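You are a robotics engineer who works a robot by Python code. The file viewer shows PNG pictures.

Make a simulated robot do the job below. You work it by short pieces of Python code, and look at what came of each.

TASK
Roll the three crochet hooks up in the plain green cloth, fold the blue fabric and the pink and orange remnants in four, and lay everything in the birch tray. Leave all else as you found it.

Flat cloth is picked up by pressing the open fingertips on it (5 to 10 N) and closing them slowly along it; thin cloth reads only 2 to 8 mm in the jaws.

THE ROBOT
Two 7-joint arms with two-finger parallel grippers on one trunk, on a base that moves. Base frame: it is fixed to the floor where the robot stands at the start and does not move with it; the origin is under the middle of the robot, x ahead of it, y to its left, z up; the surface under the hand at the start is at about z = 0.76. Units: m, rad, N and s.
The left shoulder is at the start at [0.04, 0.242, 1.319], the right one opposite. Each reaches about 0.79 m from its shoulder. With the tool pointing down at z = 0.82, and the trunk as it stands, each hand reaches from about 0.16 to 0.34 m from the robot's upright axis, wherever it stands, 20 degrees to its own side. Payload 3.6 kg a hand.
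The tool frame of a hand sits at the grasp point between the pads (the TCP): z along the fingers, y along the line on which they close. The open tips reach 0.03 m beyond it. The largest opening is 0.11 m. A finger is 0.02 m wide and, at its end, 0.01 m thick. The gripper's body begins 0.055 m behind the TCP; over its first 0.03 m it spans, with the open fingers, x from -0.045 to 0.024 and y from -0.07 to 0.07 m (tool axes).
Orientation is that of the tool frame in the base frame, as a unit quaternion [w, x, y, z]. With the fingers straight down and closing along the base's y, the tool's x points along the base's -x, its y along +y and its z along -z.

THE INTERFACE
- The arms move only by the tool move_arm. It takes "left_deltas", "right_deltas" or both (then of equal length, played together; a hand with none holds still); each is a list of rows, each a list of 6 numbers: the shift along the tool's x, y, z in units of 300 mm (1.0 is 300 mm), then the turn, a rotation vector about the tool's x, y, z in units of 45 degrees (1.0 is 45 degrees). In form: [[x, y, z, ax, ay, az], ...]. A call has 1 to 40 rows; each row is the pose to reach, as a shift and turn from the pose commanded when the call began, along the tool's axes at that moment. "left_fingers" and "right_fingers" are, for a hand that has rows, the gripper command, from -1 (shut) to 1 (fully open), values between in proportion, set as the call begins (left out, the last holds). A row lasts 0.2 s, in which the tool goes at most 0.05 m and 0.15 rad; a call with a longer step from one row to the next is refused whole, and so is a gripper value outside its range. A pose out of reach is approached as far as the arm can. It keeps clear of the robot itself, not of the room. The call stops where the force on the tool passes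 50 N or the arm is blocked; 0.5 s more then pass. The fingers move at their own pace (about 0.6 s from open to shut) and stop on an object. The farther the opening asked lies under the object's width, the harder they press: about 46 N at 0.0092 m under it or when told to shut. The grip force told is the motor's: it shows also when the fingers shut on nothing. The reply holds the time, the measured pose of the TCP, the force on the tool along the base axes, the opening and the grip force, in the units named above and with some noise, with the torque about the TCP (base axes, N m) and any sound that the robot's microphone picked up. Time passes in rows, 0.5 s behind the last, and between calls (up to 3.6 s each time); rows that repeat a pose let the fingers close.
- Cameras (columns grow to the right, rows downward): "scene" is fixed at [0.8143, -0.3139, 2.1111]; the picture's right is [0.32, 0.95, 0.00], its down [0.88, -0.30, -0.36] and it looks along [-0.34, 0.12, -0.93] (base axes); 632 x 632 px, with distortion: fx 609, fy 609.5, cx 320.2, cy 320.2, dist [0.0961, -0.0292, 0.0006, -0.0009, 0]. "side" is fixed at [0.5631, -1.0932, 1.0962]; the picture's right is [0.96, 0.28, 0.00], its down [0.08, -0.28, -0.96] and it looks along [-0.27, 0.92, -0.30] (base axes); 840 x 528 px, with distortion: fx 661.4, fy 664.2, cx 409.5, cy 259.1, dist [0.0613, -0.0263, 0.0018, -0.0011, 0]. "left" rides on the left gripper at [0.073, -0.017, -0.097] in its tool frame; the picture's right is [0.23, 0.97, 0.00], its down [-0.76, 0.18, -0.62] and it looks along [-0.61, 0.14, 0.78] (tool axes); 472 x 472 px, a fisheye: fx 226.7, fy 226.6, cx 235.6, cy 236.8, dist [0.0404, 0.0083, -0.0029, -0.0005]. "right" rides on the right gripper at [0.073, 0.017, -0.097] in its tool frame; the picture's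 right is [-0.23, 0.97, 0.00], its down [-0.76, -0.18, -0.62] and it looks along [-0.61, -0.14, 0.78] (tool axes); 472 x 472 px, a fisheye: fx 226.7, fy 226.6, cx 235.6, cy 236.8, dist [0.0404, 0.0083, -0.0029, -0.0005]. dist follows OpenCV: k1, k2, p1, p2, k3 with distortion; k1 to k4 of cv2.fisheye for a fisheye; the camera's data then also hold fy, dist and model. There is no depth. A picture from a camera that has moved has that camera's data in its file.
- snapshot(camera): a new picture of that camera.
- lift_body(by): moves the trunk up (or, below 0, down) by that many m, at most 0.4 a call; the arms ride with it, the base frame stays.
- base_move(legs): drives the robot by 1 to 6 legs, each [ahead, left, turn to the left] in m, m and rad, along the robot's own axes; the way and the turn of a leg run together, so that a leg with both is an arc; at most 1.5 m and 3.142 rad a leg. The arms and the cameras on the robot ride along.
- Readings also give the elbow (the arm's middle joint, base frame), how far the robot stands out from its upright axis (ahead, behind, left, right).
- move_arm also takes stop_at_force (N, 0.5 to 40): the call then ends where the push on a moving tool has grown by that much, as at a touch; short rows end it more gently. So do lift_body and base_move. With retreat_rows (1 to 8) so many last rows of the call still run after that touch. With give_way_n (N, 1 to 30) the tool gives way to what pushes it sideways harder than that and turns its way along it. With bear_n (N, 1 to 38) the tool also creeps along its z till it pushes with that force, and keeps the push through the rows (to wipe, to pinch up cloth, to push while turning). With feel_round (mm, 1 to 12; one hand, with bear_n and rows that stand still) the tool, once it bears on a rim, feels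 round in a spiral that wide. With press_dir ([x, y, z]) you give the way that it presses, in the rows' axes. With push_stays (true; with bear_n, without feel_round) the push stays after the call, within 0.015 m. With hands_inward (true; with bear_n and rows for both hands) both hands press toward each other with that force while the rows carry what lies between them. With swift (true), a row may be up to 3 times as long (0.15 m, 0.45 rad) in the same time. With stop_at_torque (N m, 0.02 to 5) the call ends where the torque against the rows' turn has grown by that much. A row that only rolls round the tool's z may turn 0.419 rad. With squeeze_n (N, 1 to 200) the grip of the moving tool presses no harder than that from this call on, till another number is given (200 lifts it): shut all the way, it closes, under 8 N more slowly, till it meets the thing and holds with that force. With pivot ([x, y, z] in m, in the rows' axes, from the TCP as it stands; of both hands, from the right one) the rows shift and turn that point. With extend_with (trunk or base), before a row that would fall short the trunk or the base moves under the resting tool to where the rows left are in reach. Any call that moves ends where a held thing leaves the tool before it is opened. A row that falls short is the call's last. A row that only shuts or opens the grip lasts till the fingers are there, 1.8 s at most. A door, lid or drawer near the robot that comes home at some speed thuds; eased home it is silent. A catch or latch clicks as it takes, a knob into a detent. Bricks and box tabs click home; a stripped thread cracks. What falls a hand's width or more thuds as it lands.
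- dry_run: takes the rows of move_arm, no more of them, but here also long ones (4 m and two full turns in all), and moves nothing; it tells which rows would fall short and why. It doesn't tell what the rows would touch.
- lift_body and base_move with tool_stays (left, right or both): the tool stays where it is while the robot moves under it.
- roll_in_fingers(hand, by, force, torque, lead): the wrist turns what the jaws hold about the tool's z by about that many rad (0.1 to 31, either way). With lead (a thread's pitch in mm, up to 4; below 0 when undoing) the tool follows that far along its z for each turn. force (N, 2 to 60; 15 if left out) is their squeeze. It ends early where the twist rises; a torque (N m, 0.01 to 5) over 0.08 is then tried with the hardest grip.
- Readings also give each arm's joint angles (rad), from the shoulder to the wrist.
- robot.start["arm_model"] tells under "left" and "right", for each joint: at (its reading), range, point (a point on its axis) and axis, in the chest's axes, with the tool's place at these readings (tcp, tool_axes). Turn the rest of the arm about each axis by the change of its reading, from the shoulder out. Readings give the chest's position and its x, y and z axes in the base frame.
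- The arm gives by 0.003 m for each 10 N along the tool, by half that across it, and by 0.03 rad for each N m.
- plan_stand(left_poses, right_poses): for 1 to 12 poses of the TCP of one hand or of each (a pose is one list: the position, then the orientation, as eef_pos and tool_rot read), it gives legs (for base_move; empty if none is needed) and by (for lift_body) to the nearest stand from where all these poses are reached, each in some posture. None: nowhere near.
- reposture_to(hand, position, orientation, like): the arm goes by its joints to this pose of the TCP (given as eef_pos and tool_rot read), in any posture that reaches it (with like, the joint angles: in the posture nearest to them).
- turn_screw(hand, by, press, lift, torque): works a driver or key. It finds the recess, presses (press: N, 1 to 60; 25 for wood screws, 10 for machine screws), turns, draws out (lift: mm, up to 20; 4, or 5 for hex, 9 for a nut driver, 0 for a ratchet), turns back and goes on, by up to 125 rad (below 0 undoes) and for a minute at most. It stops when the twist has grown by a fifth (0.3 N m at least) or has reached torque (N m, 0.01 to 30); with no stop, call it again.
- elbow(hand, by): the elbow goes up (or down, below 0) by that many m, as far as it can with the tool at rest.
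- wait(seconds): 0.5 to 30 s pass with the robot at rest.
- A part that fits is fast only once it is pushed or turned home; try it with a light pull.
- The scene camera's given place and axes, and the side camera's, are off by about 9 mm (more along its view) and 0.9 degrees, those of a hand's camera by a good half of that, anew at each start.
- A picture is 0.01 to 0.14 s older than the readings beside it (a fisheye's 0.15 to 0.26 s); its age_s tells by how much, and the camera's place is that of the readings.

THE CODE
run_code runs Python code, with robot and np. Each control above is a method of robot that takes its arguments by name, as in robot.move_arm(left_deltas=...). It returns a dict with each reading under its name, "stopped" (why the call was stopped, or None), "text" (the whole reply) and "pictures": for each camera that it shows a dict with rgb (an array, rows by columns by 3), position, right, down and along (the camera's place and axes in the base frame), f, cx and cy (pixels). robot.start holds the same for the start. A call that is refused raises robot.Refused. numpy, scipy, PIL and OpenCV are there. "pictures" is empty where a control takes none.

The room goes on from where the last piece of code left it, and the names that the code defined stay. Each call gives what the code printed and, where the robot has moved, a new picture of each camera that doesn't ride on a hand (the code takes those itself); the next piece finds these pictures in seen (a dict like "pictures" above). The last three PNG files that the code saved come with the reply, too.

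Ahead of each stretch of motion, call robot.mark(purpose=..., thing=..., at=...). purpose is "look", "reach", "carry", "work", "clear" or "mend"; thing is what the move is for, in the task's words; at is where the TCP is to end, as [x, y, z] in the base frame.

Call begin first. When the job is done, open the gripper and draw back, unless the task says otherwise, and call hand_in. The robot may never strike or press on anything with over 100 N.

Request:
begin()

```text
The code runs in /workdir/runs/start0.
time_s: 0.0
left_eef_pos: [0.3762, -0.0283, 1.0162]
left_tool_rot: [0.002, 0.007, 1.0, -0.001]
left_contact_force: [0.0, 0.0, 0.0]
left_torque: [0.0, 0.0, 0.0]
left_width: 0.1099
left_grasp_force: 0.1
left_joint angles: [1.464, 0.133, -1.752, 1.677, 1.883, -1.662, 2.063]
left_elbow: [0.3478, 0.255, 1.264]
right_eef_pos: [0.1535, -0.5759, 0.9702]
right_tool_rot: [-0.001, -0.003, 1.0, 0.005]
right_contact_force: [0.0, 0.0, 0.0]
right_torque: [0.0, 0.0, 0.0]
right_width: 0.1099
right_grasp_force: 0.1
right_joint angles: [0.904, 0.143, 1.716, 1.937, 1.435, 2.26, 0.265]
right_elbow: [0.266, -0.315, 1.1152]
trunk travel left (down, up): [-0.434, 0.329]
robot x, y, heading: [-0.0007, -0.0005, -0.006]
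stands out: [0.43, 0.3, 0.31, 0.65]
chest position: [0.0201, -0.0002, 1.3203]
chest axes: [[0.9985, 0.0, -0.0549], [0.0, 1.0, 0.0002], [0.0549, -0.0002, 0.9985]]
at 0 s; pictures: scene, side
```

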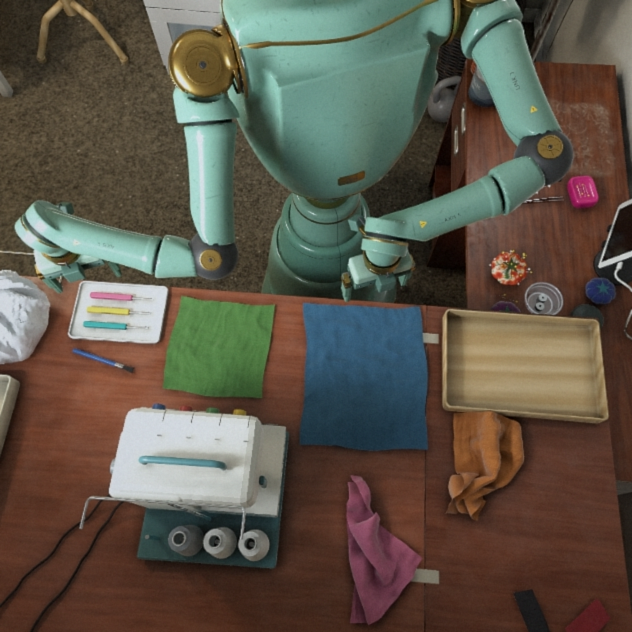

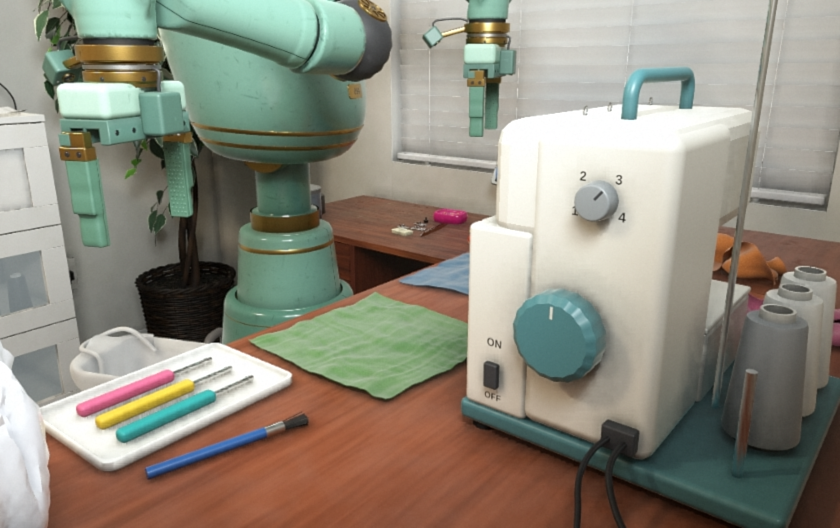

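```python
import numpy as np, cv2
from PIL import Image
print(robot.start.keys())
for k,v in robot.start['pictures'].items():
    print(k,{a:(b if a!='rgb' else b.shape) for a,b in v.items()})
print(robot.start['arm_model'])
s=robot.snapshot(camera='scene')
print(s.keys())
sc=s['pictures']['scene']
Image.fromarray(sc['rgb']).resize((1896,1896),Image.LANCZOS).save('scene_big.png')
l=robot.snapshot(camera='left')['pictures']['left']; r=robot.snapshot(camera='right')['pictures']['right']
print({a:(b if a!='rgb' else b.shape) for a,b in l.items()})
Image.fromarray(l['rgb']).resize((944,944),Image.LANCZOS).save('l.png')
Image.fromarray(r['rgb']).resize((944,944),Image.LANCZOS).save('r.png')
```

```text
dict_keys(['stopped', 'text', 'time_s', 'left_eef_pos', 'left_tool_rot', 'left_contact_force', 'left_torque', 'left_width', 'left_grasp_force', 'left_joint angles', 'left_elbow', 'right_eef_pos', 'right_tool_rot', 'right_contact_force', 'right_torque', 'right_width', 'right_grasp_force', 'right_joint angles', 'right_elbow', 'trunk travel left (down, up)', 'robot x, y, heading', 'stands out', 'chest position', 'chest axes', 'pictures', 'arm_model'])
scene {'position': array([ 0.8143, -0.3139,  2.1111]), 'right': array([0.3236, 0.9462, 0.    ]), 'down': array([ 0.881 , -0.3013, -0.3646]), 'along': array([-0.345 ,  0.118 , -0.9311]), 'f': 609.0, 'cx': 320.2, 'cy': 320.2, 'fy': 609.5, 'dist': array([ 0.0961, -0.0292,  0.0006, -0.0009,  0.    ]), 'model': 'radial', 'age_s': 0.022, 'rgb': (632, 632, 3)}
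right {'position': array([ 0.081 , -0.5601,  1.0671]), 'right': array([0.2211, 0.9752, 0.0077]), 'down': array([ 0.7624, -0.1778,  0.6222]), 'along': array([ 0.6082, -0.1317, -0.7828]), 'f': 226.7, 'cx': 235.6, 'cy': 236.8, 'fy': 226.6, 'dist': array([ 0.0404,  0.0083, -0.0029, -0.0005]), 'model': 'fisheye', 'age_s': 0.212, 'rgb': (472, 472, 3)}
left {'position': array([ 0.303 , -0.0448,  1.1145]), 'right': array([-0.2139,  0.9768, -0.0028]), 'down': array([0.7606, 0.1684, 0.6272]), 'along': array([ 0.613,  0.132, -0.779]), 'f': 226.7, 'cx': 235.6, 'cy': 236.8, 'fy': 226.6, 'dist': array([ 0.0404,  0.0083, -0.0029, -0.0005]), 'model': 'fisheye', 'age_s': 0.218, 'rgb': (472, 472, 3)}
side {'position': array([ 0.5631, -1.0932,  1.0962]), 'right': array([0.9593, 0.2826, 0.    ]), 'down': array([ 0.0837, -0.284 , -0.9552]), 'along': array([-0.2699,  0.9162, -0.2961]), 'f': 661.4, 'cx': 409.5, 'cy': 259.1, 'fy': 664.2, 'dist': array([ 0.0613, -0.0263,  0.0018, -0.0011,  0.    ]), 'model': 'radial', 'age_s': 0.028, 'rgb': (528, 840, 3)}
{'left': {'at': [1.46363, 0.13265, -1.75196, 1.67674, 1.88391, -1.66155, 2.06298], 'range': [[-1.15192, 2.96706], [-0.40143, 2.56563], [-2.56563, 2.56563], [0.03491, 2.51327], [-2.86234, 2.86234], [-2.86234, 2.86234], [-3.00197, 3.00197]], 'point': [[0.0195, 0.1739, 0.0002], [0.0195, 0.242, 0.0002], [0.1117, 0.2543, -0.0097], [0.3302, 0.2548, -0.0384], [0.3596, 0.165, -0.0587], [0.3606, -0.0276, -0.094], [0.3639, -0.0277, -0.1489]], 'axis': [[0.0, -1.0, 0.0002], [0.1065, 0.0002, 0.9943], [-0.9856, -0.1323, 0.1056], [-0.1284, 0.1783, -0.9756], [-0.0053, 0.9836, 0.1805], [-0.7854, 0.421, 0.4538], [-0.0592, 0.0017, 0.9983]], 'slides': [False, False, False, False, False, False, False], 'tcp': [0.3719, -0.028, -0.2837], 'tool_axes': [[-0.9981, 0.0145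, -0.0592], [0.0145, 0.9999, -0.0008], [0.0592, -0.0017, -0.9983]]}, 'right': {'at': [0.90478, 0.14277, 1.71548, 1.93801, 1.43396, 2.25985, 0.26529], 'range': [[-1.15192, 2.96706], [-0.40143, 2.56563], [-2.56563, 2.56563], [0.03491, 2.51327], [-2.86234, 2.86234], [-2.86234, 2.86234], [-3.00197, 3.00197]], 'point': [[0.0195, -0.1734, 0.0003], [0.0195, -0.2415, 0.0003], [0.0923, -0.2548, -0.0569], [0.2566, -0.3144, -0.1912], [0.2327, -0.4081, -0.1901], [0.1415, -0.5771, -0.152], [0.1444, -0.5767, -0.2069]], 'axis': [[0.0, -1.0, 0.0002], [-0.6175, -0.0001, -0.7866], [0.7786, -0.1424, -0.6112], [-0.5949, 0.1426, -0.791], [-0.466, -0.8631, 0.1949], [0.2585, -0.8305, -0.4934], [0.0542, 0.0078, -0.9985]], 'slides': [False, False, False, False, False, False, False], 'tcp': [0.1517, -0.5756, -0.3417], 'tool_axes': [[-0.9985, -0.0052, -0.0542], [-0.0056, 1.0, 0.0075], [0.0542, 0.0078, -0.9985]]}}
dict_keys(['stopped', 'text', 'taken', 'pictures'])
{'position': array([ 0.303 , -0.0448,  1.1145]), 'right': array([-0.2139,  0.9768, -0.0028]), 'down': array([0.7606, 0.1684, 0.6272]), 'along': array([ 0.613,  0.132, -0.779]), 'f': 226.7, 'cx': 235.6, 'cy': 236.8, 'fy': 226.6, 'dist': array([ 0.0404,  0.0083, -0.0029, -0.0005]), 'model': 'fisheye', 'age_s': 0.218, 'rgb': (472, 472, 3)}
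at 0 s; pictures: scene_big.png, l.png, r.png
```

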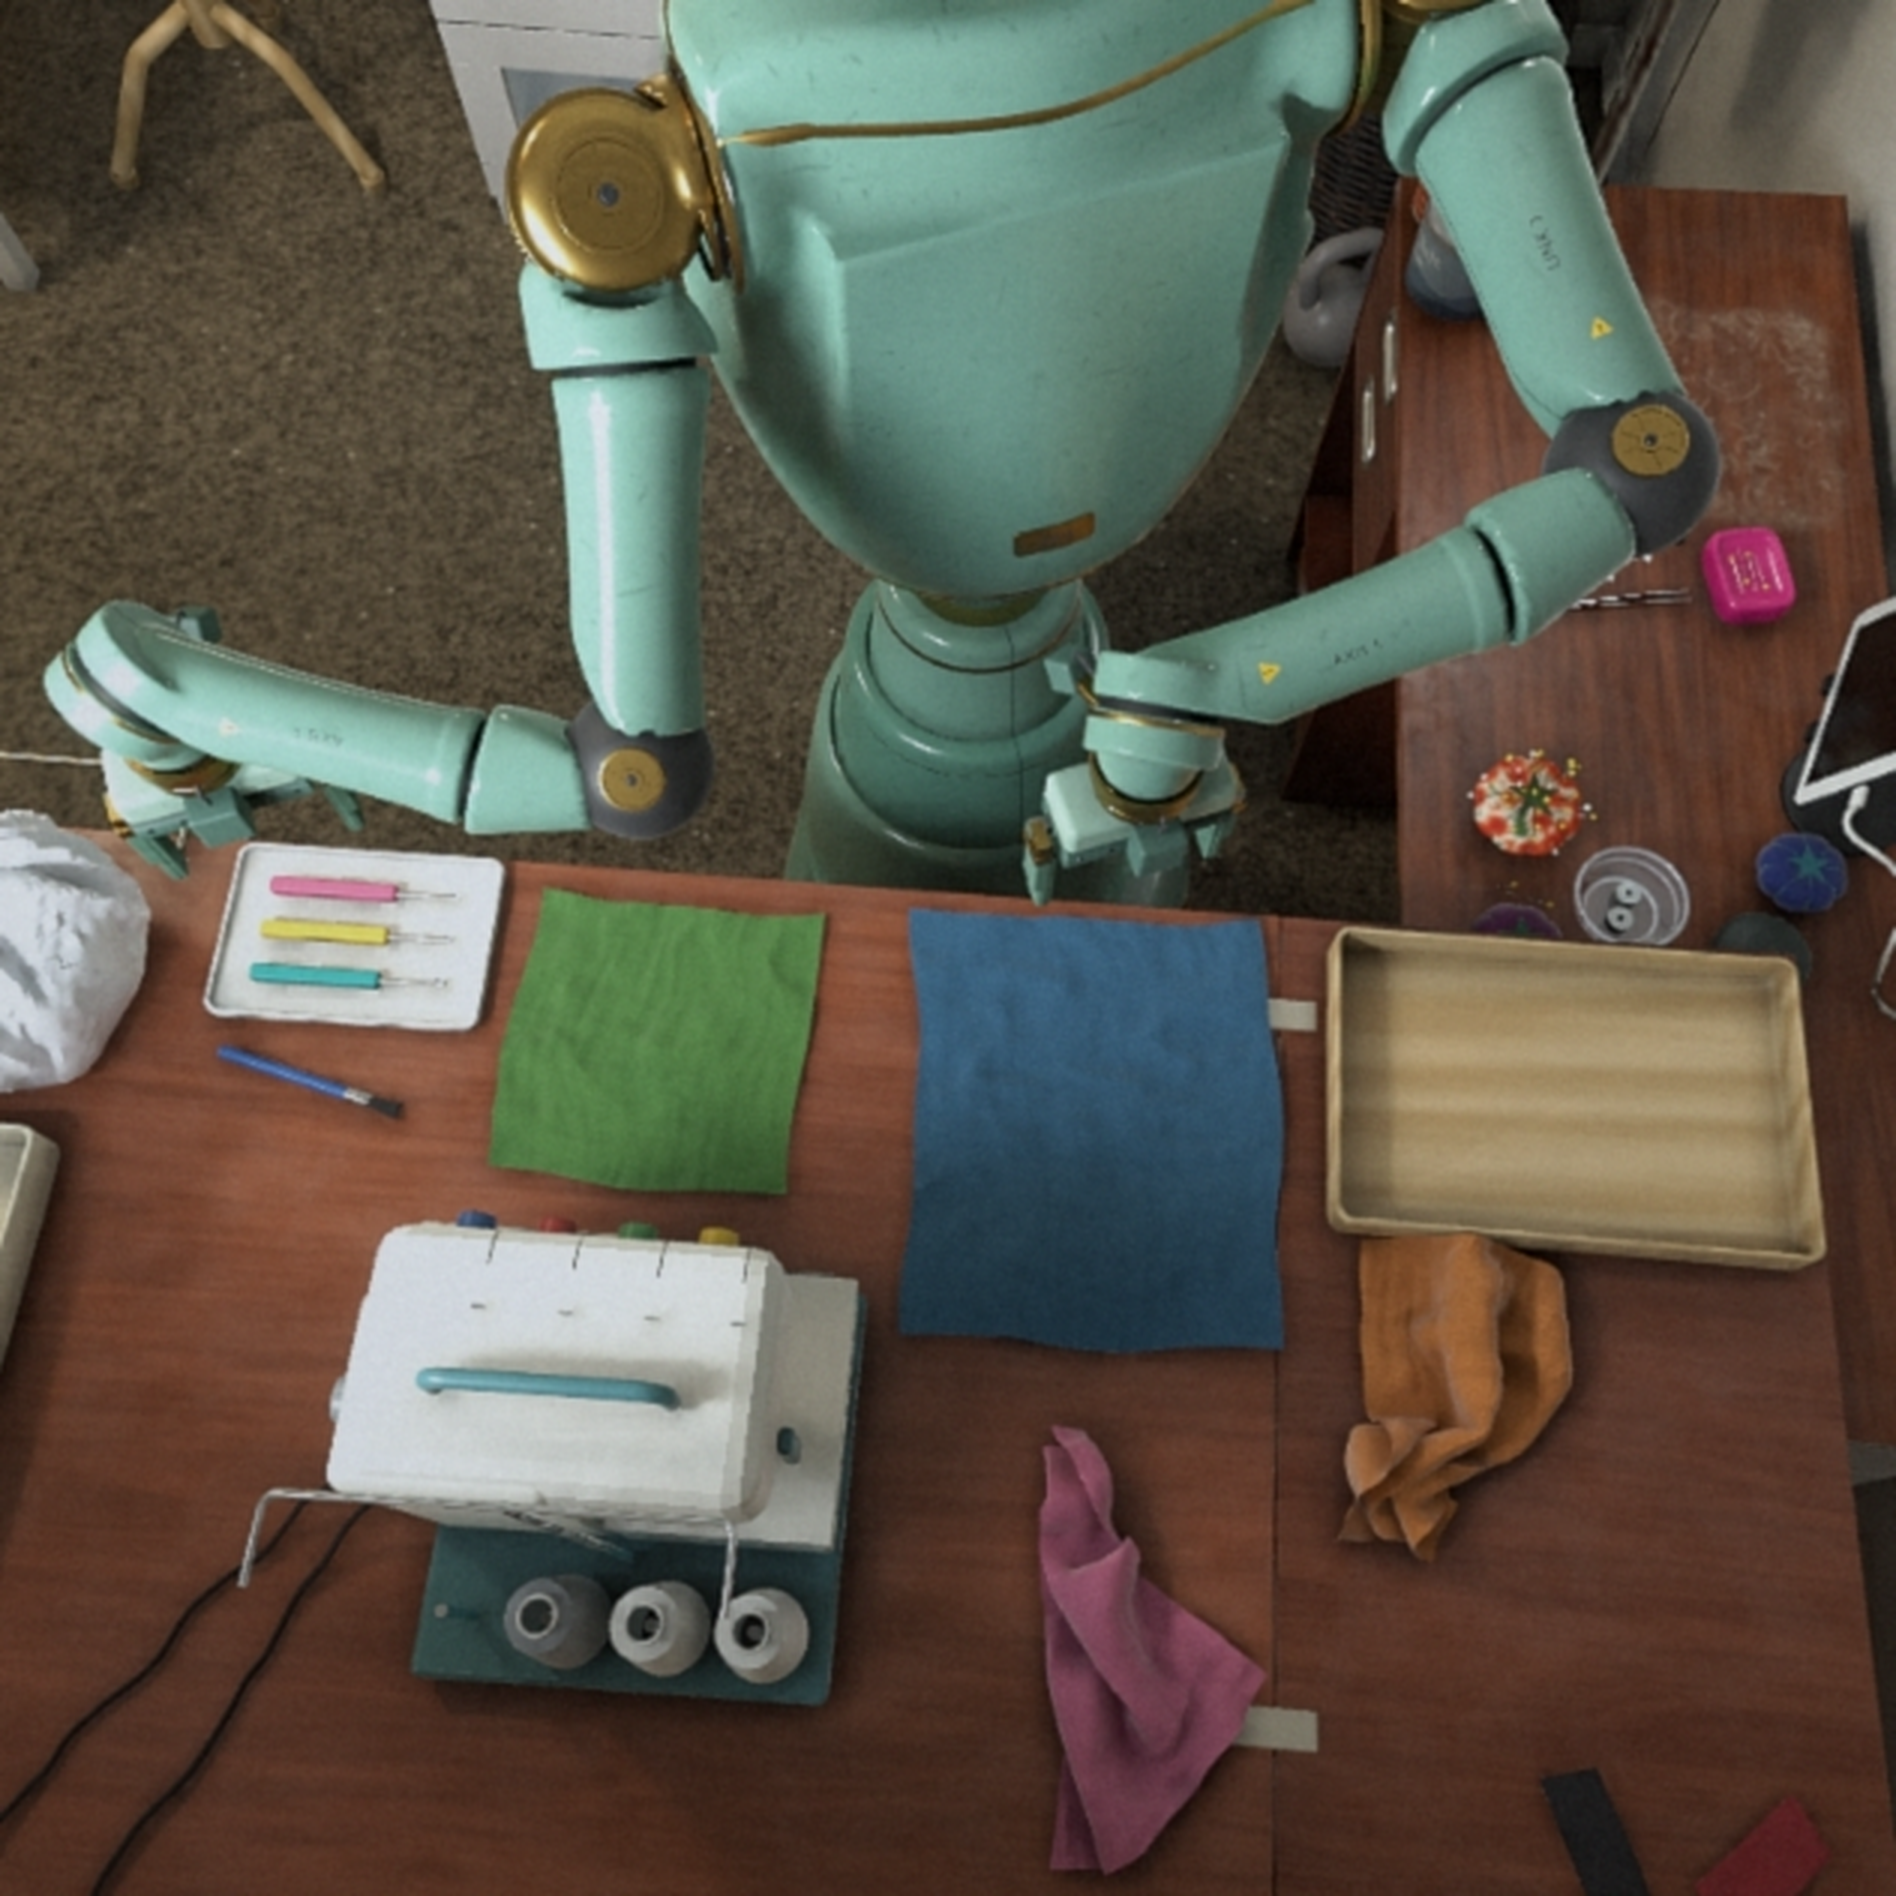

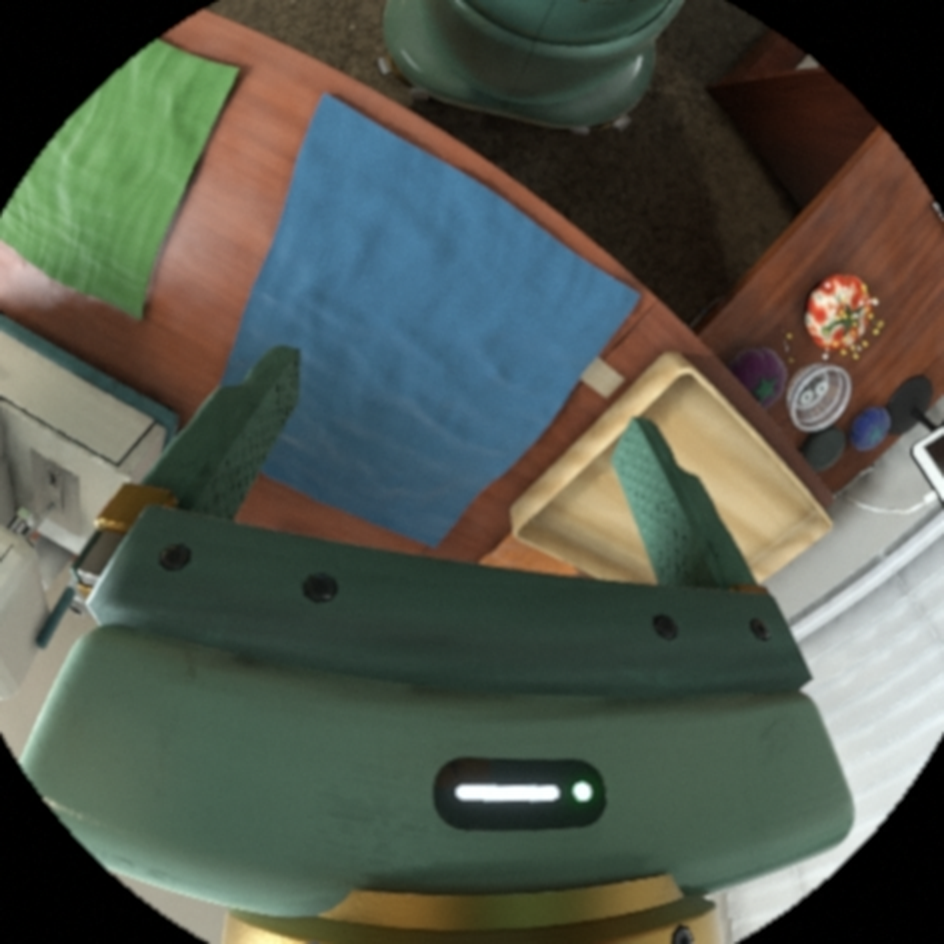

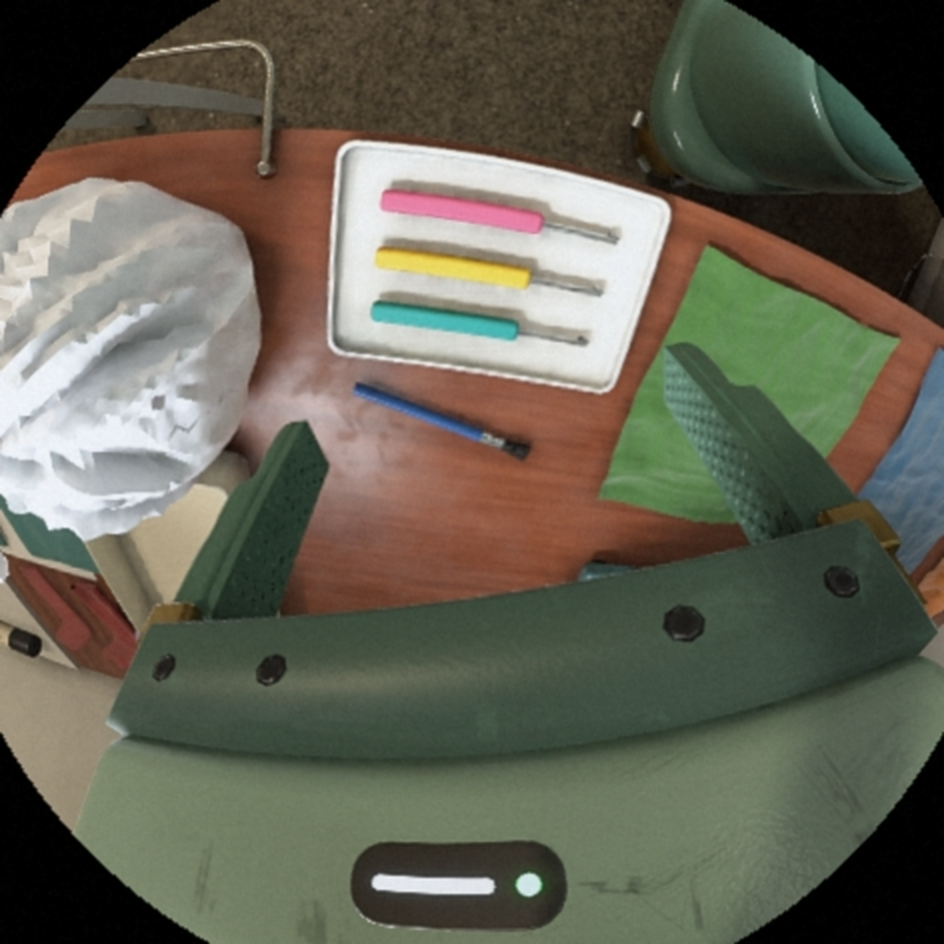

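```python
from scipy.spatial.transform import Rotation as Rot
def camR(c): return np.array([c['right'],c['down'],c['along']],float)
def camK(c): return np.array([[c['f'],0,c['cx']],[0,c['fy'],c['cy']],[0,0,1]],float)
def proj(c,P):
    P=np.atleast_2d(np.array(P,float)); Q=(P-c['position'])@camR(c).T
    d=np.array(c['dist'],float)
    if c['model']=='fisheye':
        r=np.hypot(Q[:,0],Q[:,1]); th=np.arctan2(r,Q[:,2])
        td=th*(1+d[0]*th**2+d[1]*th**4+d[2]*th**6+d[3]*th**8)
        s=td/np.maximum(r,1e-9); x=Q[:,0]*s; y=Q[:,1]*s
        bad=th>1.35
    else:
        x0=Q[:,0]/Q[:,2]; y0=Q[:,1]/Q[:,2]; r2=x0**2+y0**2
        k=1+d[0]*r2+d[1]*r2**2+d[4]*r2**3
        x=x0*k+2*d[2]*x0*y0+d[3]*(r2+2*x0**2); y=y0*k+d[2]*(r2+2*y0**2)+2*d[3]*x0*y0
        bad=(Q[:,2]<=0)|(r2>1.3)
    uv=np.stack([c['f']*x+c['cx'],c['fy']*y+c['cy']],1); uv[bad]=-1000
    return uv
def ray(c,uv):
    uv=np.atleast_2d(np.array(uv,float)); d=np.array(c['dist'],float)
    if c['model']=='fisheye':
        x=(uv[:,0]-c['cx'])/c['f']; y=(uv[:,1]-c['cy'])/c['fy']; td=np.hypot(x,y); th=td.copy()
        for _ in range(20): th=td/(1+d[0]*th**2+d[1]*th**4+d[2]*th**6+d[3]*th**8)
        s=np.sin(th)/np.maximum(td,1e-9); v=np.stack([x*s,y*s,np.cos(th)],1)
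    else:
        p=cv2.undistortPoints(uv.reshape(-1,1,2),camK(c),d).reshape(-1,2); v=np.c_[p,np.ones(len(p))]
    v=v@camR(c); return v/np.linalg.norm(v,axis=1,keepdims=True)
def onz(c,uv,z=0.76):
    v=ray(c,uv); t=(z-c['position'][2])/v[:,2]; return c['position']+v*t[:,None]
def tri(obs):
    A=np.zeros((3,3));b=np.zeros(3)
    for c,uv in obs:
        v=ray(c,uv)[0]; M=np.eye(3)-np.outer(v,v); A+=M;b+=M@c['position']
    p=np.linalg.solve(A,b)
    return p,[np.round(proj(c,p)[0]-uv,1) for c,uv in obs]
side=robot.snapshot(camera='side')['pictures']['side']
np.set_printoptions(precision=4,suppress=True,linewidth=150)
pts={'edge1':(510,862),'edge2':(1330,920),'g_nr':(549,888),'g_nl':(827,913),'g_fl':(785,1194),'g_fr':(490,1165),
'b_nr':(909,909),'b_nl':(1260,921),'b_fl':(1284,1349),'b_fr':(900,1334),'pink_tip':(1060,1427),'pink_c':(1267,1675),'pink_f':(1108,1875),'or1':(1362,1240),'or2':(1430,1560)}
for k,p in pts.items(): print(k,onz(sc,(np.array(p)+.5)/3-.5)[0])
def S(p): return (np.array(p,float)+.5)/3-.5
def H(p): return (np.array(p,float)+.5)/2-.5
print(tri([(sc,S((549,888))),(side,(250,341)),(r,H((709,246))),(l,H((162,41)))]))
print(tri([(sc,S((827,913))),(side,(376,292)),(r,H((900,339))),(l,H((239,68)))]))
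print(tri([(sc,S((490,1165))),(side,(388,399)),(r,H((598,498)))]))
print(tri([(sc,S((909,909))),(side,(399,281)),(l,H((328,94)))]))
print(tri([(sc,S((1260,921))),(l,H((640,295)))]))
print(tri([(sc,S((1284,1349))),(l,H((436,547)))]))
```

```text
edge1 [ 0.1143 -0.4592  0.76  ]
edge2 [0.3751 0.1473 0.76  ]
g_nr [ 0.1465 -0.4354  0.76  ]
g_nl [ 0.2392 -0.2313  0.76  ]
g_fl [ 0.4486 -0.3296  0.76  ]
g_fr [ 0.3544 -0.533   0.76  ]
b_nr [ 0.2571 -0.168   0.76  ]
b_nl [0.3579 0.0943 0.76  ]
b_fl [ 0.6763 -0.0183  0.76  ]
b_fr [ 0.5761 -0.2801  0.76  ]
pink_tip [ 0.6758 -0.1918  0.76  ]
pink_c [ 0.873  -0.1144  0.76  ]
pink_f [ 0.9493 -0.2589  0.76  ]
or1 [0.6208 0.0677 0.76  ]
or2 [0.8409 0.0211 0.76  ]
(array([ 0.1647, -0.3939,  0.7239]), [array([21.5,  7.3]), array([16.6, 14.3]), array([-3.8, -1.5]), array([-27.5, -23.7])])
(array([ 0.2491, -0.2231,  0.7701]), [array([4.2, 1. ]), array([-3.9, -7. ]), array([-7.8,  1.4]), array([ 0.1, -3.2])])
(array([ 0.3649, -0.5191,  0.7673]), [array([6.4, 1.5]), array([-5.9, -7.4]), array([-7.6,  0.6])])
(array([ 0.2663, -0.1619,  0.7586]), [array([3.6, 2.8]), array([-3.3, -0.6]), array([-3.3, -2.7])])
(array([0.3652, 0.0916, 0.7871]), [array([ 1.9, -1.4]), array([-3.5, -0.6])])
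(array([ 0.6783, -0.0126,  0.7749]), [array([ 4. , -1.1]), array([-3.7, -1.4])])
at 0 s; pictures: none, as the robot has not moved
```

```python
def avg_snap(cam,n=4):
    ps=[robot.snapshot(camera=cam)['pictures'][cam] for _ in range(n)]
    c=dict(ps[-1]); c['rgb']=np.mean([p['rgb'].astype(float) for p in ps],0).round().astype(np.uint8); return c
sc0=avg_snap('scene'); sd0=avg_snap('side'); l0=avg_snap('left'); r0=avg_snap('right')
def zoom(c,x0,y0,x1,y1,k,name,step=20,pts=None,gam=1.0):
    im=c['rgb'][y0:y1,x0:x1]
    if gam!=1: im=(255*(im/255.)**gam).astype(np.uint8)
    im=cv2.resize(im,None,fx=k,fy=k,interpolation=cv2.INTER_CUBIC).copy()
    if step:
        for x in range((x0//step+1)*step,x1,step):
            X=int((x-x0+.5)*k); cv2.line(im,(X,0),(X,8),(255,255,0),1); cv2.putText(im,str(x),(X-12,20),0,0.4,(255,255,0),1)
        for y in range((y0//step+1)*step,y1,step):
            Y=int((y-y0+.5)*k); cv2.line(im,(0,Y),(8,Y),(255,255,0),1); cv2.putText(im,str(y),(10,Y+4),0,0.4,(255,255,0),1)
    if pts is not None:
        for p in pts: cv2.drawMarker(im,(int((p[0]-x0+.5)*k),int((p[1]-y0+.5)*k)),(255,0,0),cv2.MARKER_CROSS,10,1)
    Image.fromarray(im).save(name)
zoom(sc0,320,380,560,632,5,'a.png',gam=0.7)
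zoom(sd0,0,0,560,528,3,'b.png')
zoom(sc0,0,190,440,460,4,'c.png')
```

```text
at 0 s; pictures: a.png, b.png, c.png
```

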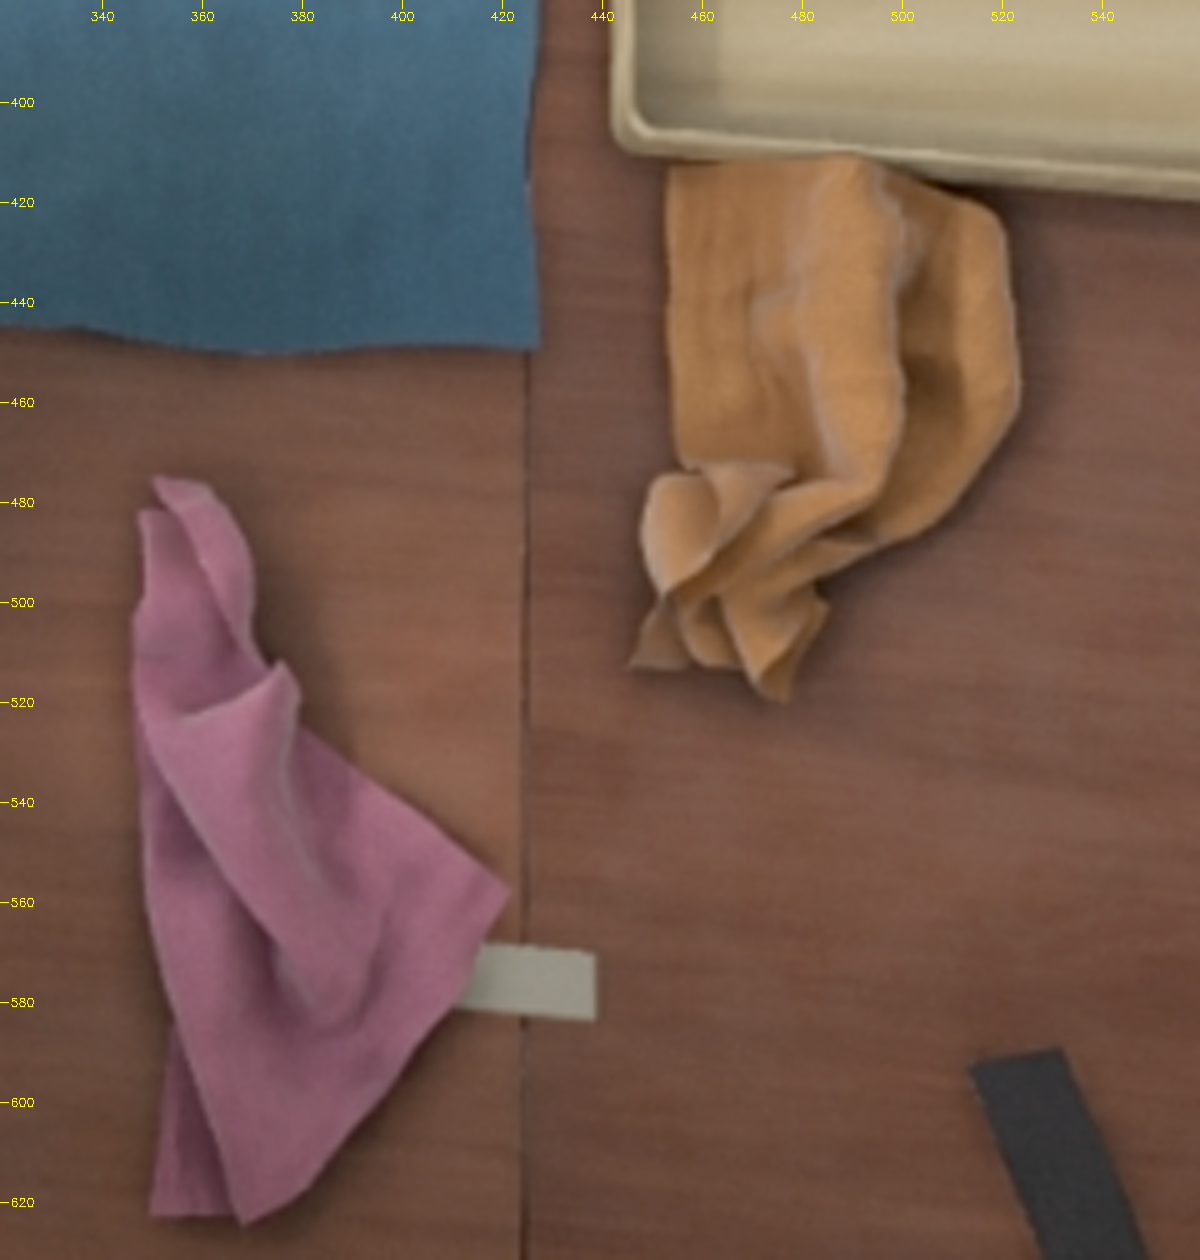

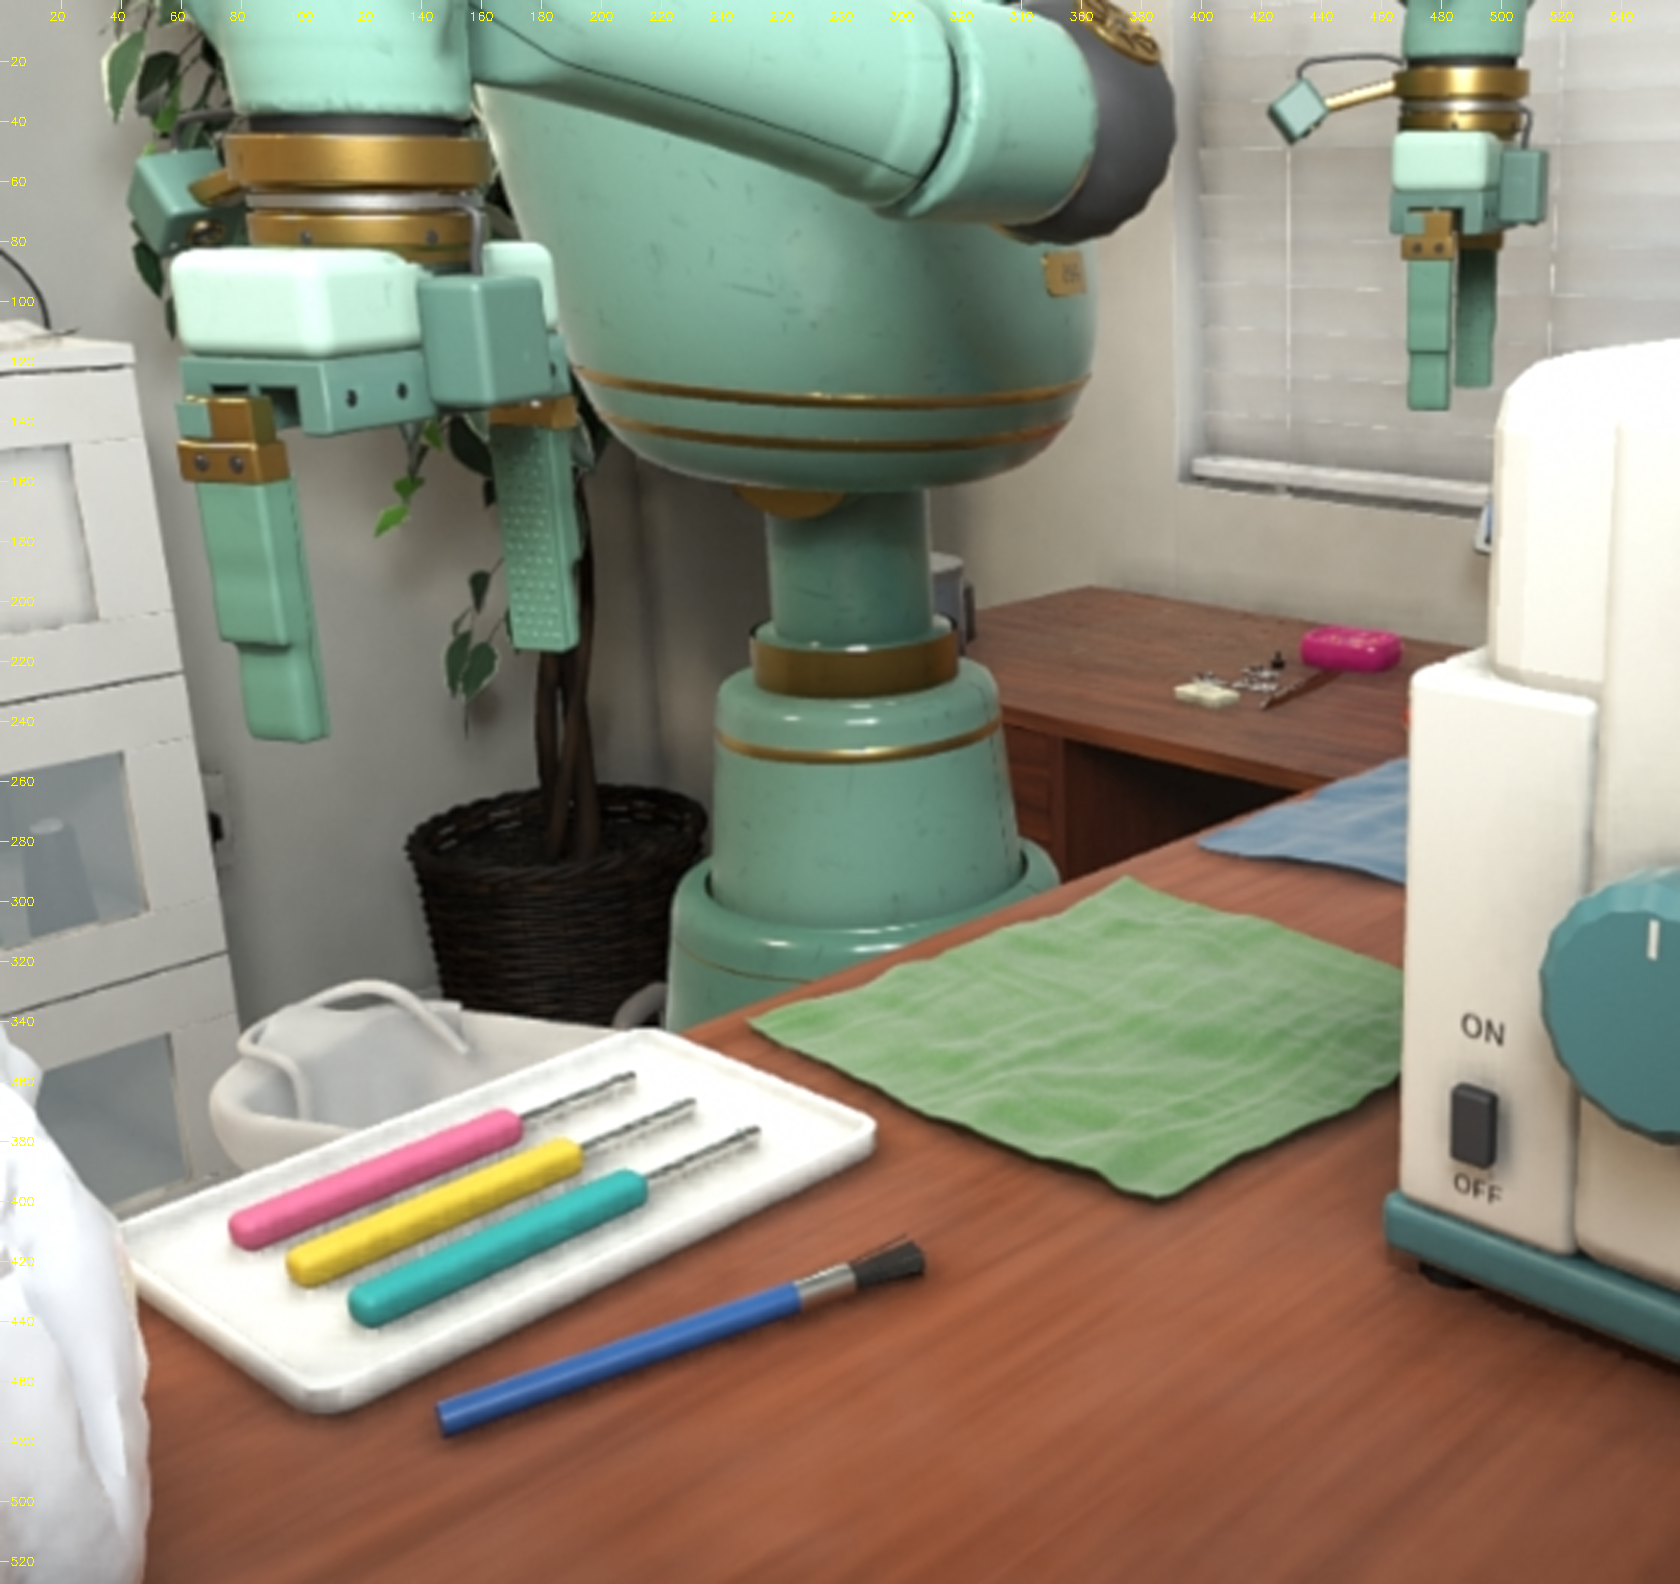

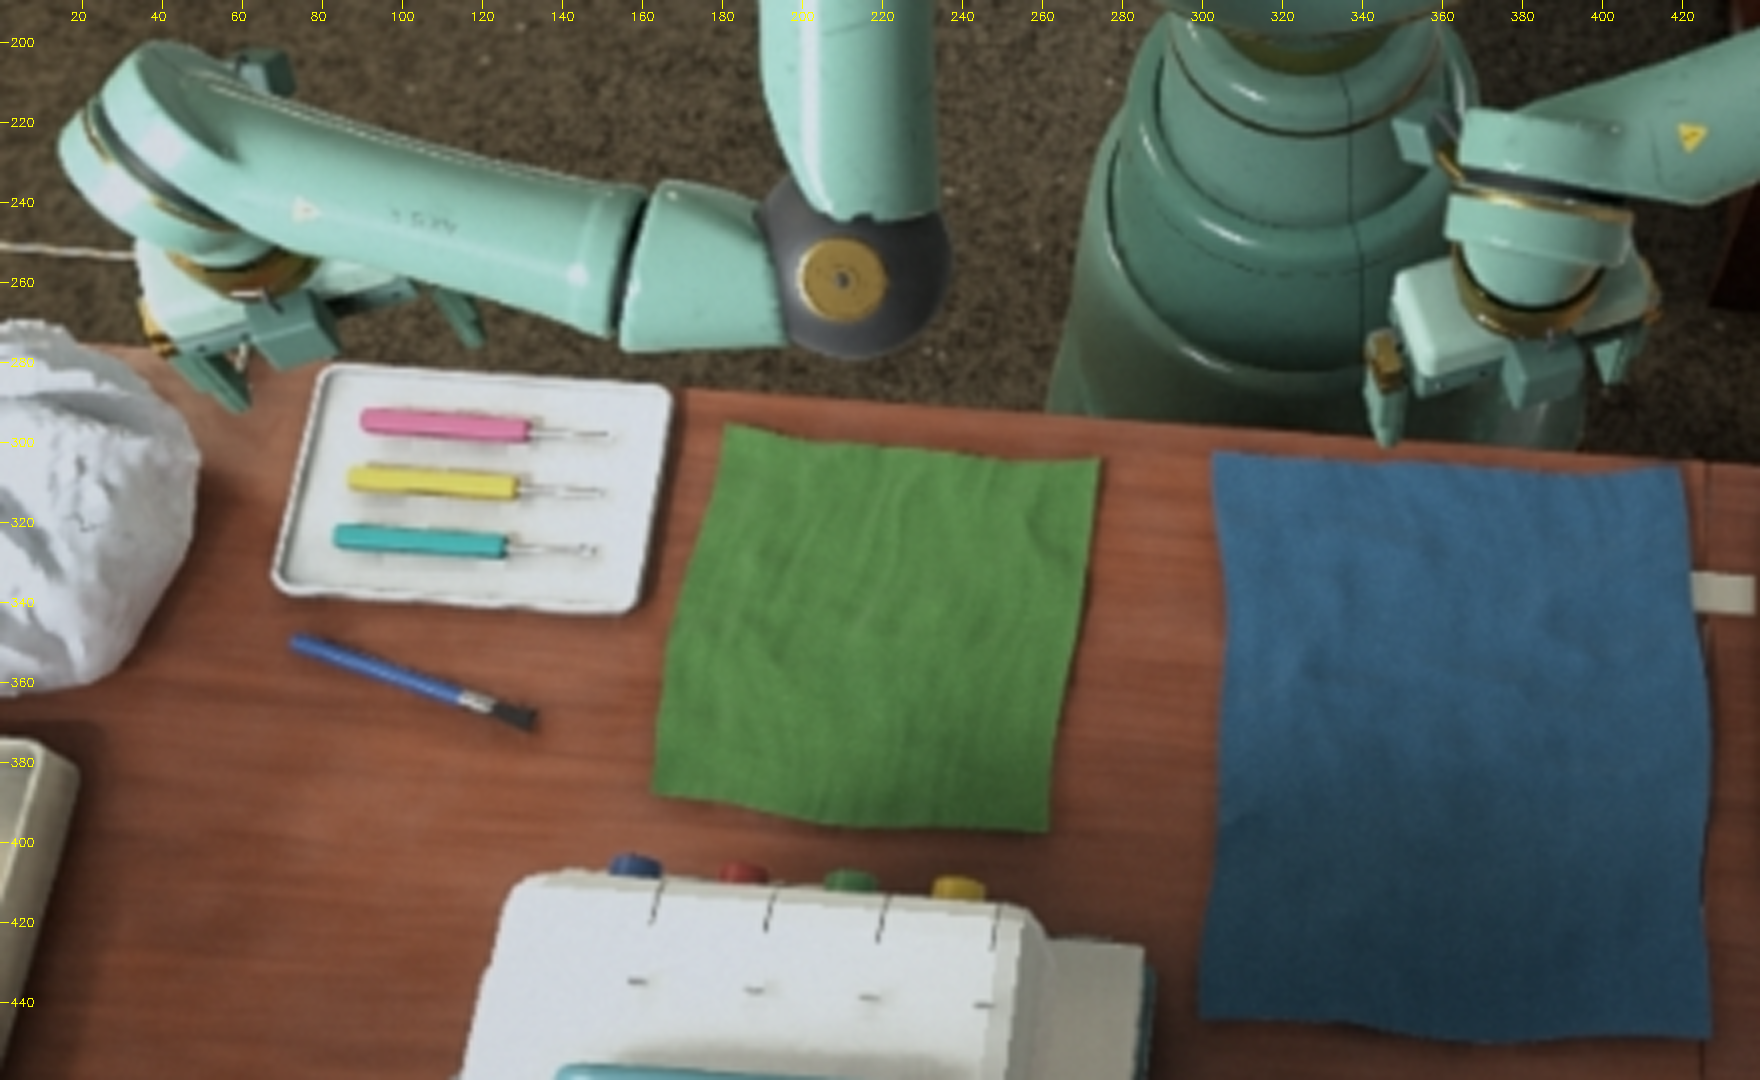

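```python
from scipy.optimize import least_squares
def C4(p): return (np.array(p,float)+.5)/4-.5+[0,190]
def B3(p): return (np.array(p,float)+.5)/3-.5
obs={'scene':{k:C4(v) for k,v in dict(g_nr=(725,424),g_nl=(1102,458),g_fl=(1047,832),g_fr=(652,793),b_nr=(1213,451),b_nl=(1681,466),b_fl=(1712,1038),br0=(293,642),br1=(536,719),p0=(362,421),p1=(530,431),y0=(349,479),y1=(518,488),t0=(335,537),t1=(506,547),p2=(612,435),y2=(607,493),t2=(596,550),tp0=(1752,575),tp1=(1753,614),RR=(238,406),RL=(477,342),LR=(1388,440),LL=(1613,379)).items()},
'side':{k:B3(v) for k,v in dict(g_nr=(748,1023),g_nl=(1128,876),g_fr=(1163,1198),b_nr=(1197,843),br0=(443,1419),br1=(924,1255),p0=(240,1231),p1=(517,1122),y0=(298,1269),y1=(577,1152),t0=(361,1309),t1=(643,1185),p2=(635,1076),y2=(695,1103),t2=(759,1131),RR=(288,736),RL=(546,648),LR=(1429,408),LL=(1474,385)).items()},
'right':{k:H(v) for k,v in dict(g_nr=(709,246),g_nl=(900,339),g_fr=(598,498),br0=(356,387),br1=(528,452),p0=(382,200),p1=(541,223),y0=(377,258),y1=(528,278),t0=(373,311),t1=(517,330),p2=(618,238),y2=(603,290),t2=(587,341)).items()},
'left':{k:H(v) for k,v in dict(g_nl=(239,68),g_fl=(141,318),b_nr=(328,94),b_nl=(640,295),b_fl=(436,547),tp0=(625,377),tp1=(608,398)).items()}}
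cams0={'scene':sc0,'side':sd0,'right':r0,'left':l0}
def q2R(q): return Rot.from_quat([q[1],q[2],q[3],q[0]]).as_matrix()
def R2q(R): q=Rot.from_matrix(R).as_quat(); return [q[3],q[0],q[1],q[2]]
st=robot.start
known={}
for h,n in(('right','R'),('left','L')):
    R=q2R(st[h+'_tool_rot']);p=np.array(st[h+'_eef_pos'])
    known[n+'R']=p+R@[0,-0.06,0.03]; known[n+'L']=p+R@[0,0.06,0.03]
names=sorted({k for o in obs.values() for k in o})
def adj(c,d):
    c=dict(c); R=Rot.from_rotvec(d[3:]).as_matrix()@camR(c)
    c['position']=c['position']+d[:3]@camR(c); c['right'],c['down'],c['along']=R; return c
P0=np.array([known[k] if k in known else onz(sc0,obs['scene'][k])[0] for k in names])
flat=[k for k in names if k[:2] in('g_','b_','tp')]
def res(x):
    out=[];P=x[25:].reshape(-1,3)
    for i,(n,c) in enumerate(cams0.items()):
        d=x[6*i:6*i+6]; s=1 if i<2 else 0.6
        out+=list(d[:3]/(np.array([.004,.004,.008])*s))+list(d[3:]/(0.009*s))
        cc=adj(c,d)
        for k,uv in obs[n].items(): out+=list((proj(cc,P[names.index(k)])[0]-uv)/0.7)
    for k in known: out+=list((P[names.index(k)]-known[k])/0.003)
    for k in flat: out.append((P[names.index(k)][2]-x[24])/0.002)
    out.append((x[24]-0.762)/0.005)
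    return np.array(out)
so=least_squares(res,np.r_[np.zeros(24),0.76,P0.ravel()],loss='soft_l1')
x=so.x; print(so.cost, x[:24].reshape(4,6), x[24])
DC={n:x[6*i:6*i+6] for i,n in enumerate(cams0)}
PP=dict(zip(names,x[25:].reshape(-1,3)))
def cal(c,n): return adj(c,DC[n])
e=onz(cal(sc0,'scene'),[C4((690,389)),C4((1740,462))],0.76); d=e[1]-e[0]; ang=np.arctan2(d[1],d[0])-np.pi/2; print('table angle',ang,e)
TH=ang
RT=Rot.from_euler('z',TH).as_matrix()
def T(p): return np.array(p,float)@RT   # base->table
def Bs(p): return np.array(p,float)@RT.T # table->base
print(T(e))
for k in names: print(k,T(PP[k]), (PP[k]-known[k]) if k in known else '')
```

```text
26.717372632188646 [[-0.0002 -0.0057 -0.0037  0.0038 -0.0145  0.0089]
 [-0.0016  0.004   0.0132 -0.0143 -0.0019 -0.013 ]
 [-0.001   0.001   0.0071  0.0008  0.0093 -0.0003]
 [ 0.0041 -0.0008  0.0002 -0.0018 -0.0049 -0.0081]] 0.7669810447484484
table angle -0.39446123425464896 [[ 0.126  -0.4346  0.76  ]
 [ 0.3701  0.1519  0.76  ]]
[[ 0.2833 -0.3528  0.76  ]
 [ 0.2833  0.2824  0.76  ]]
LL [0.3367 0.1743 0.9838] [ 0.0007 -0.0001 -0.0023]
LR [0.3802 0.0618 0.9837] [-0.0007 -0.0007 -0.0026]
RL [ 0.3406 -0.4168  0.9432] [ 0.0012 -0.0001  0.0024]
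RR [ 0.3878 -0.5279  0.9447] [ 0.0014 -0.0008  0.0051]
b_fl [0.6302 0.2648 0.7678] 
b_nl [0.294  0.245  0.7674] 
b_nr [ 0.3032 -0.0334  0.7658] 
br0 [ 0.4598 -0.5466  0.7673] 
br1 [ 0.4979 -0.4054  0.7652] 
g_fl [ 0.5421 -0.1098  0.767 ] 
g_fr [ 0.5356 -0.3324  0.7663] 
g_nl [ 0.3144 -0.1014  0.7688] 
g_nr [ 0.3084 -0.325   0.7679] 
p0 [ 0.3242 -0.5351  0.7741] 
p1 [ 0.3234 -0.4381  0.7728] 
p2 [ 0.3216 -0.3883  0.7715] 
t0 [ 0.3973 -0.5353  0.7728] 
t1 [ 0.3967 -0.438   0.7714] 
t2 [ 0.3948 -0.3882  0.7706] 
tp0 [0.3569 0.2879 0.7661] 
tp1 [0.3814 0.2891 0.7666] 
y0 [ 0.361  -0.5352  0.7734] 
y1 [ 0.3598 -0.4383  0.7723] 
y2 [ 0.3575 -0.3877  0.7704]
at 0 s; pictures: none, as the robot has not moved
```

```python
ZT=0.765
def ortho(c,u0,u1,v0,v1,z=None,res=0.001,name=None,grid=0.05,gam=0.8,marks=None):
    z=ZT if z is None else z
    us=np.arange(u1,u0,-res); vs=np.arange(v1,v0,-res)   # robot's view: u up, v to the left
    U,V=np.meshgrid(us,vs,indexing='ij')
    uv=proj(c,Bs(np.stack([U.ravel(),V.ravel(),np.full(U.size,z)],1))).astype(np.float32)
    im=cv2.remap(c['rgb'],uv[:,0].reshape(U.shape),uv[:,1].reshape(U.shape),cv2.INTER_CUBIC)
    im=(255*(im/255.)**gam).astype(np.uint8)
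    if grid:
        ov=im.copy()
        for u in np.arange(np.ceil(u0/grid)*grid,u1,grid):
            y=int(round((u1-u)/res)); cv2.line(ov,(0,y),(im.shape[1],y),(255,255,255),1)
        for v in np.arange(np.ceil(v0/grid)*grid,v1,grid):
            x=int(round((v1-v)/res)); cv2.line(ov,(x,0),(x,im.shape[0]),(255,255,255),1)
        im=cv2.addWeighted(ov,0.25,im,0.75,0)
        for u in np.arange(np.ceil(u0/grid)*grid,u1,grid): cv2.putText(im,'%.2f'%u,(2,int(round((u1-u)/res))-2),0,0.42,(255,255,0),1)
        for v in np.arange(np.ceil(v0/grid)*grid,v1,grid): cv2.putText(im,'%.2f'%v,(int(round((v1-v)/res))+2,12),0,0.42,(255,255,0),1)
    if marks is not None:
        for m in marks: cv2.drawMarker(im,(int((v1-m[1])/res),int((u1-m[0])/res)),(255,0,0),cv2.MARKER_CROSS,12,1)
    if name: Image.fromarray(im).save(name)
    return im
SC=cal(sc0,'scene'); SD=cal(sd0,'side'); L0=cal(l0,'left'); R0=cal(r0,'right')
ortho(SC,0.1,1.0,-0.7,0.8,name='a.png');
def tt(o): p,e=tri(o); return T(p),e
print('machine top front right',tt([(SC,S((385,1238))),(SD,(503,128))]))
print('handle R',tt([(SC,S((430,1378))),(SD,(634,76))]))
print('handle L',tt([(SC,S((668,1392))),(SD,(688,75))]))
print('base fr corner',T(onz(SD,(463,402),0.785)))
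print('base rear R',T(onz(SC,S((414,1672)),0.785)),'rear L',T(onz(SC,S((825,1700)),0.785)),'front L',T(onz(SC,S((868,1295)),0.785)))
print('knobs',T(onz(SC,[S((476,1214)),S((718,1229))],1.0)))
print('tray near-right',tt([(SC,S((1340,931))),(L0,H((668,356)))]))
print('tray far-right',tt([(SC,S((1333,1224))),(L0,H((513,512)))]))
print('tray near-left',tt([(SC,S((1794,962))),(L0,H((830,523)))]))
print('rim',T(onz(SC,[S(p) for p in [(1334,926),(1327,1229),(1799,957),(1828,1268)]],0.815)))
print('desk edge',T(onz(SC,[S(p) for p in [(1398,900),(1402,180)]],0.74)))
print(tt([(SC,S((1846,197))),(SD,B3((1090,587)))]))
print('antenna',T(onz(SC,[S(p) for p in [(243,1582),(266,1493),(732,1522),(725,1612)]],1.2)))
```

```text
machine top front right (array([ 0.6499, -0.314 ,  1.0377]), [array([0.1, 0.2]), array([-0.5, -0.2])])
handle R (array([ 0.7334, -0.2628,  1.0763]), [array([0.1, 0.4]), array([-0.9, -0.2])])
handle L (array([ 0.7331, -0.1322,  1.0739]), [array([0.1, 0.7]), array([-1.2, -0.2])])
base fr corner [[ 0.6191 -0.3204  0.785 ]]
base rear R [[ 0.8835 -0.3182  0.785 ]] rear L [[ 0.885  -0.0449  0.785 ]] front L [[ 0.6166 -0.0403  0.785 ]]
knobs [[ 0.6237 -0.2742  1.    ]
 [ 0.6232 -0.1258  1.    ]]
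tray near-right (array([0.3112, 0.2988, 0.7863]), [array([-2.6,  2.2]), array([4.7, 0.5])])
tray far-right (array([0.5359, 0.3008, 0.7714]), [array([ 0.1, -0. ]), array([-0.1, -0. ])])
tray near-left (array([0.311 , 0.6479, 0.793 ]), [array([-0.5,  1.2]), array([ 1.1, -0.1])])
rim [[0.3134 0.2942 0.815 ]
 [0.5507 0.2874 0.815 ]
 [0.3129 0.6431 0.815 ]
 [0.5504 0.6392 0.815 ]]
desk edge [[ 0.2545  0.362   0.74  ]
 [-0.4909  0.3734  0.74  ]]
(array([-0.5664,  0.8266,  0.6671]), [array([0.1, 0.1]), array([-0.1, -0. ])])
antenna [[ 0.8449 -0.2969  1.2   ]
 [ 0.8057 -0.2952  1.2   ]
 [ 0.8062 -0.0755  1.2   ]
 [ 0.8457 -0.074   1.2   ]]
at 0 s; pictures: a.png
```

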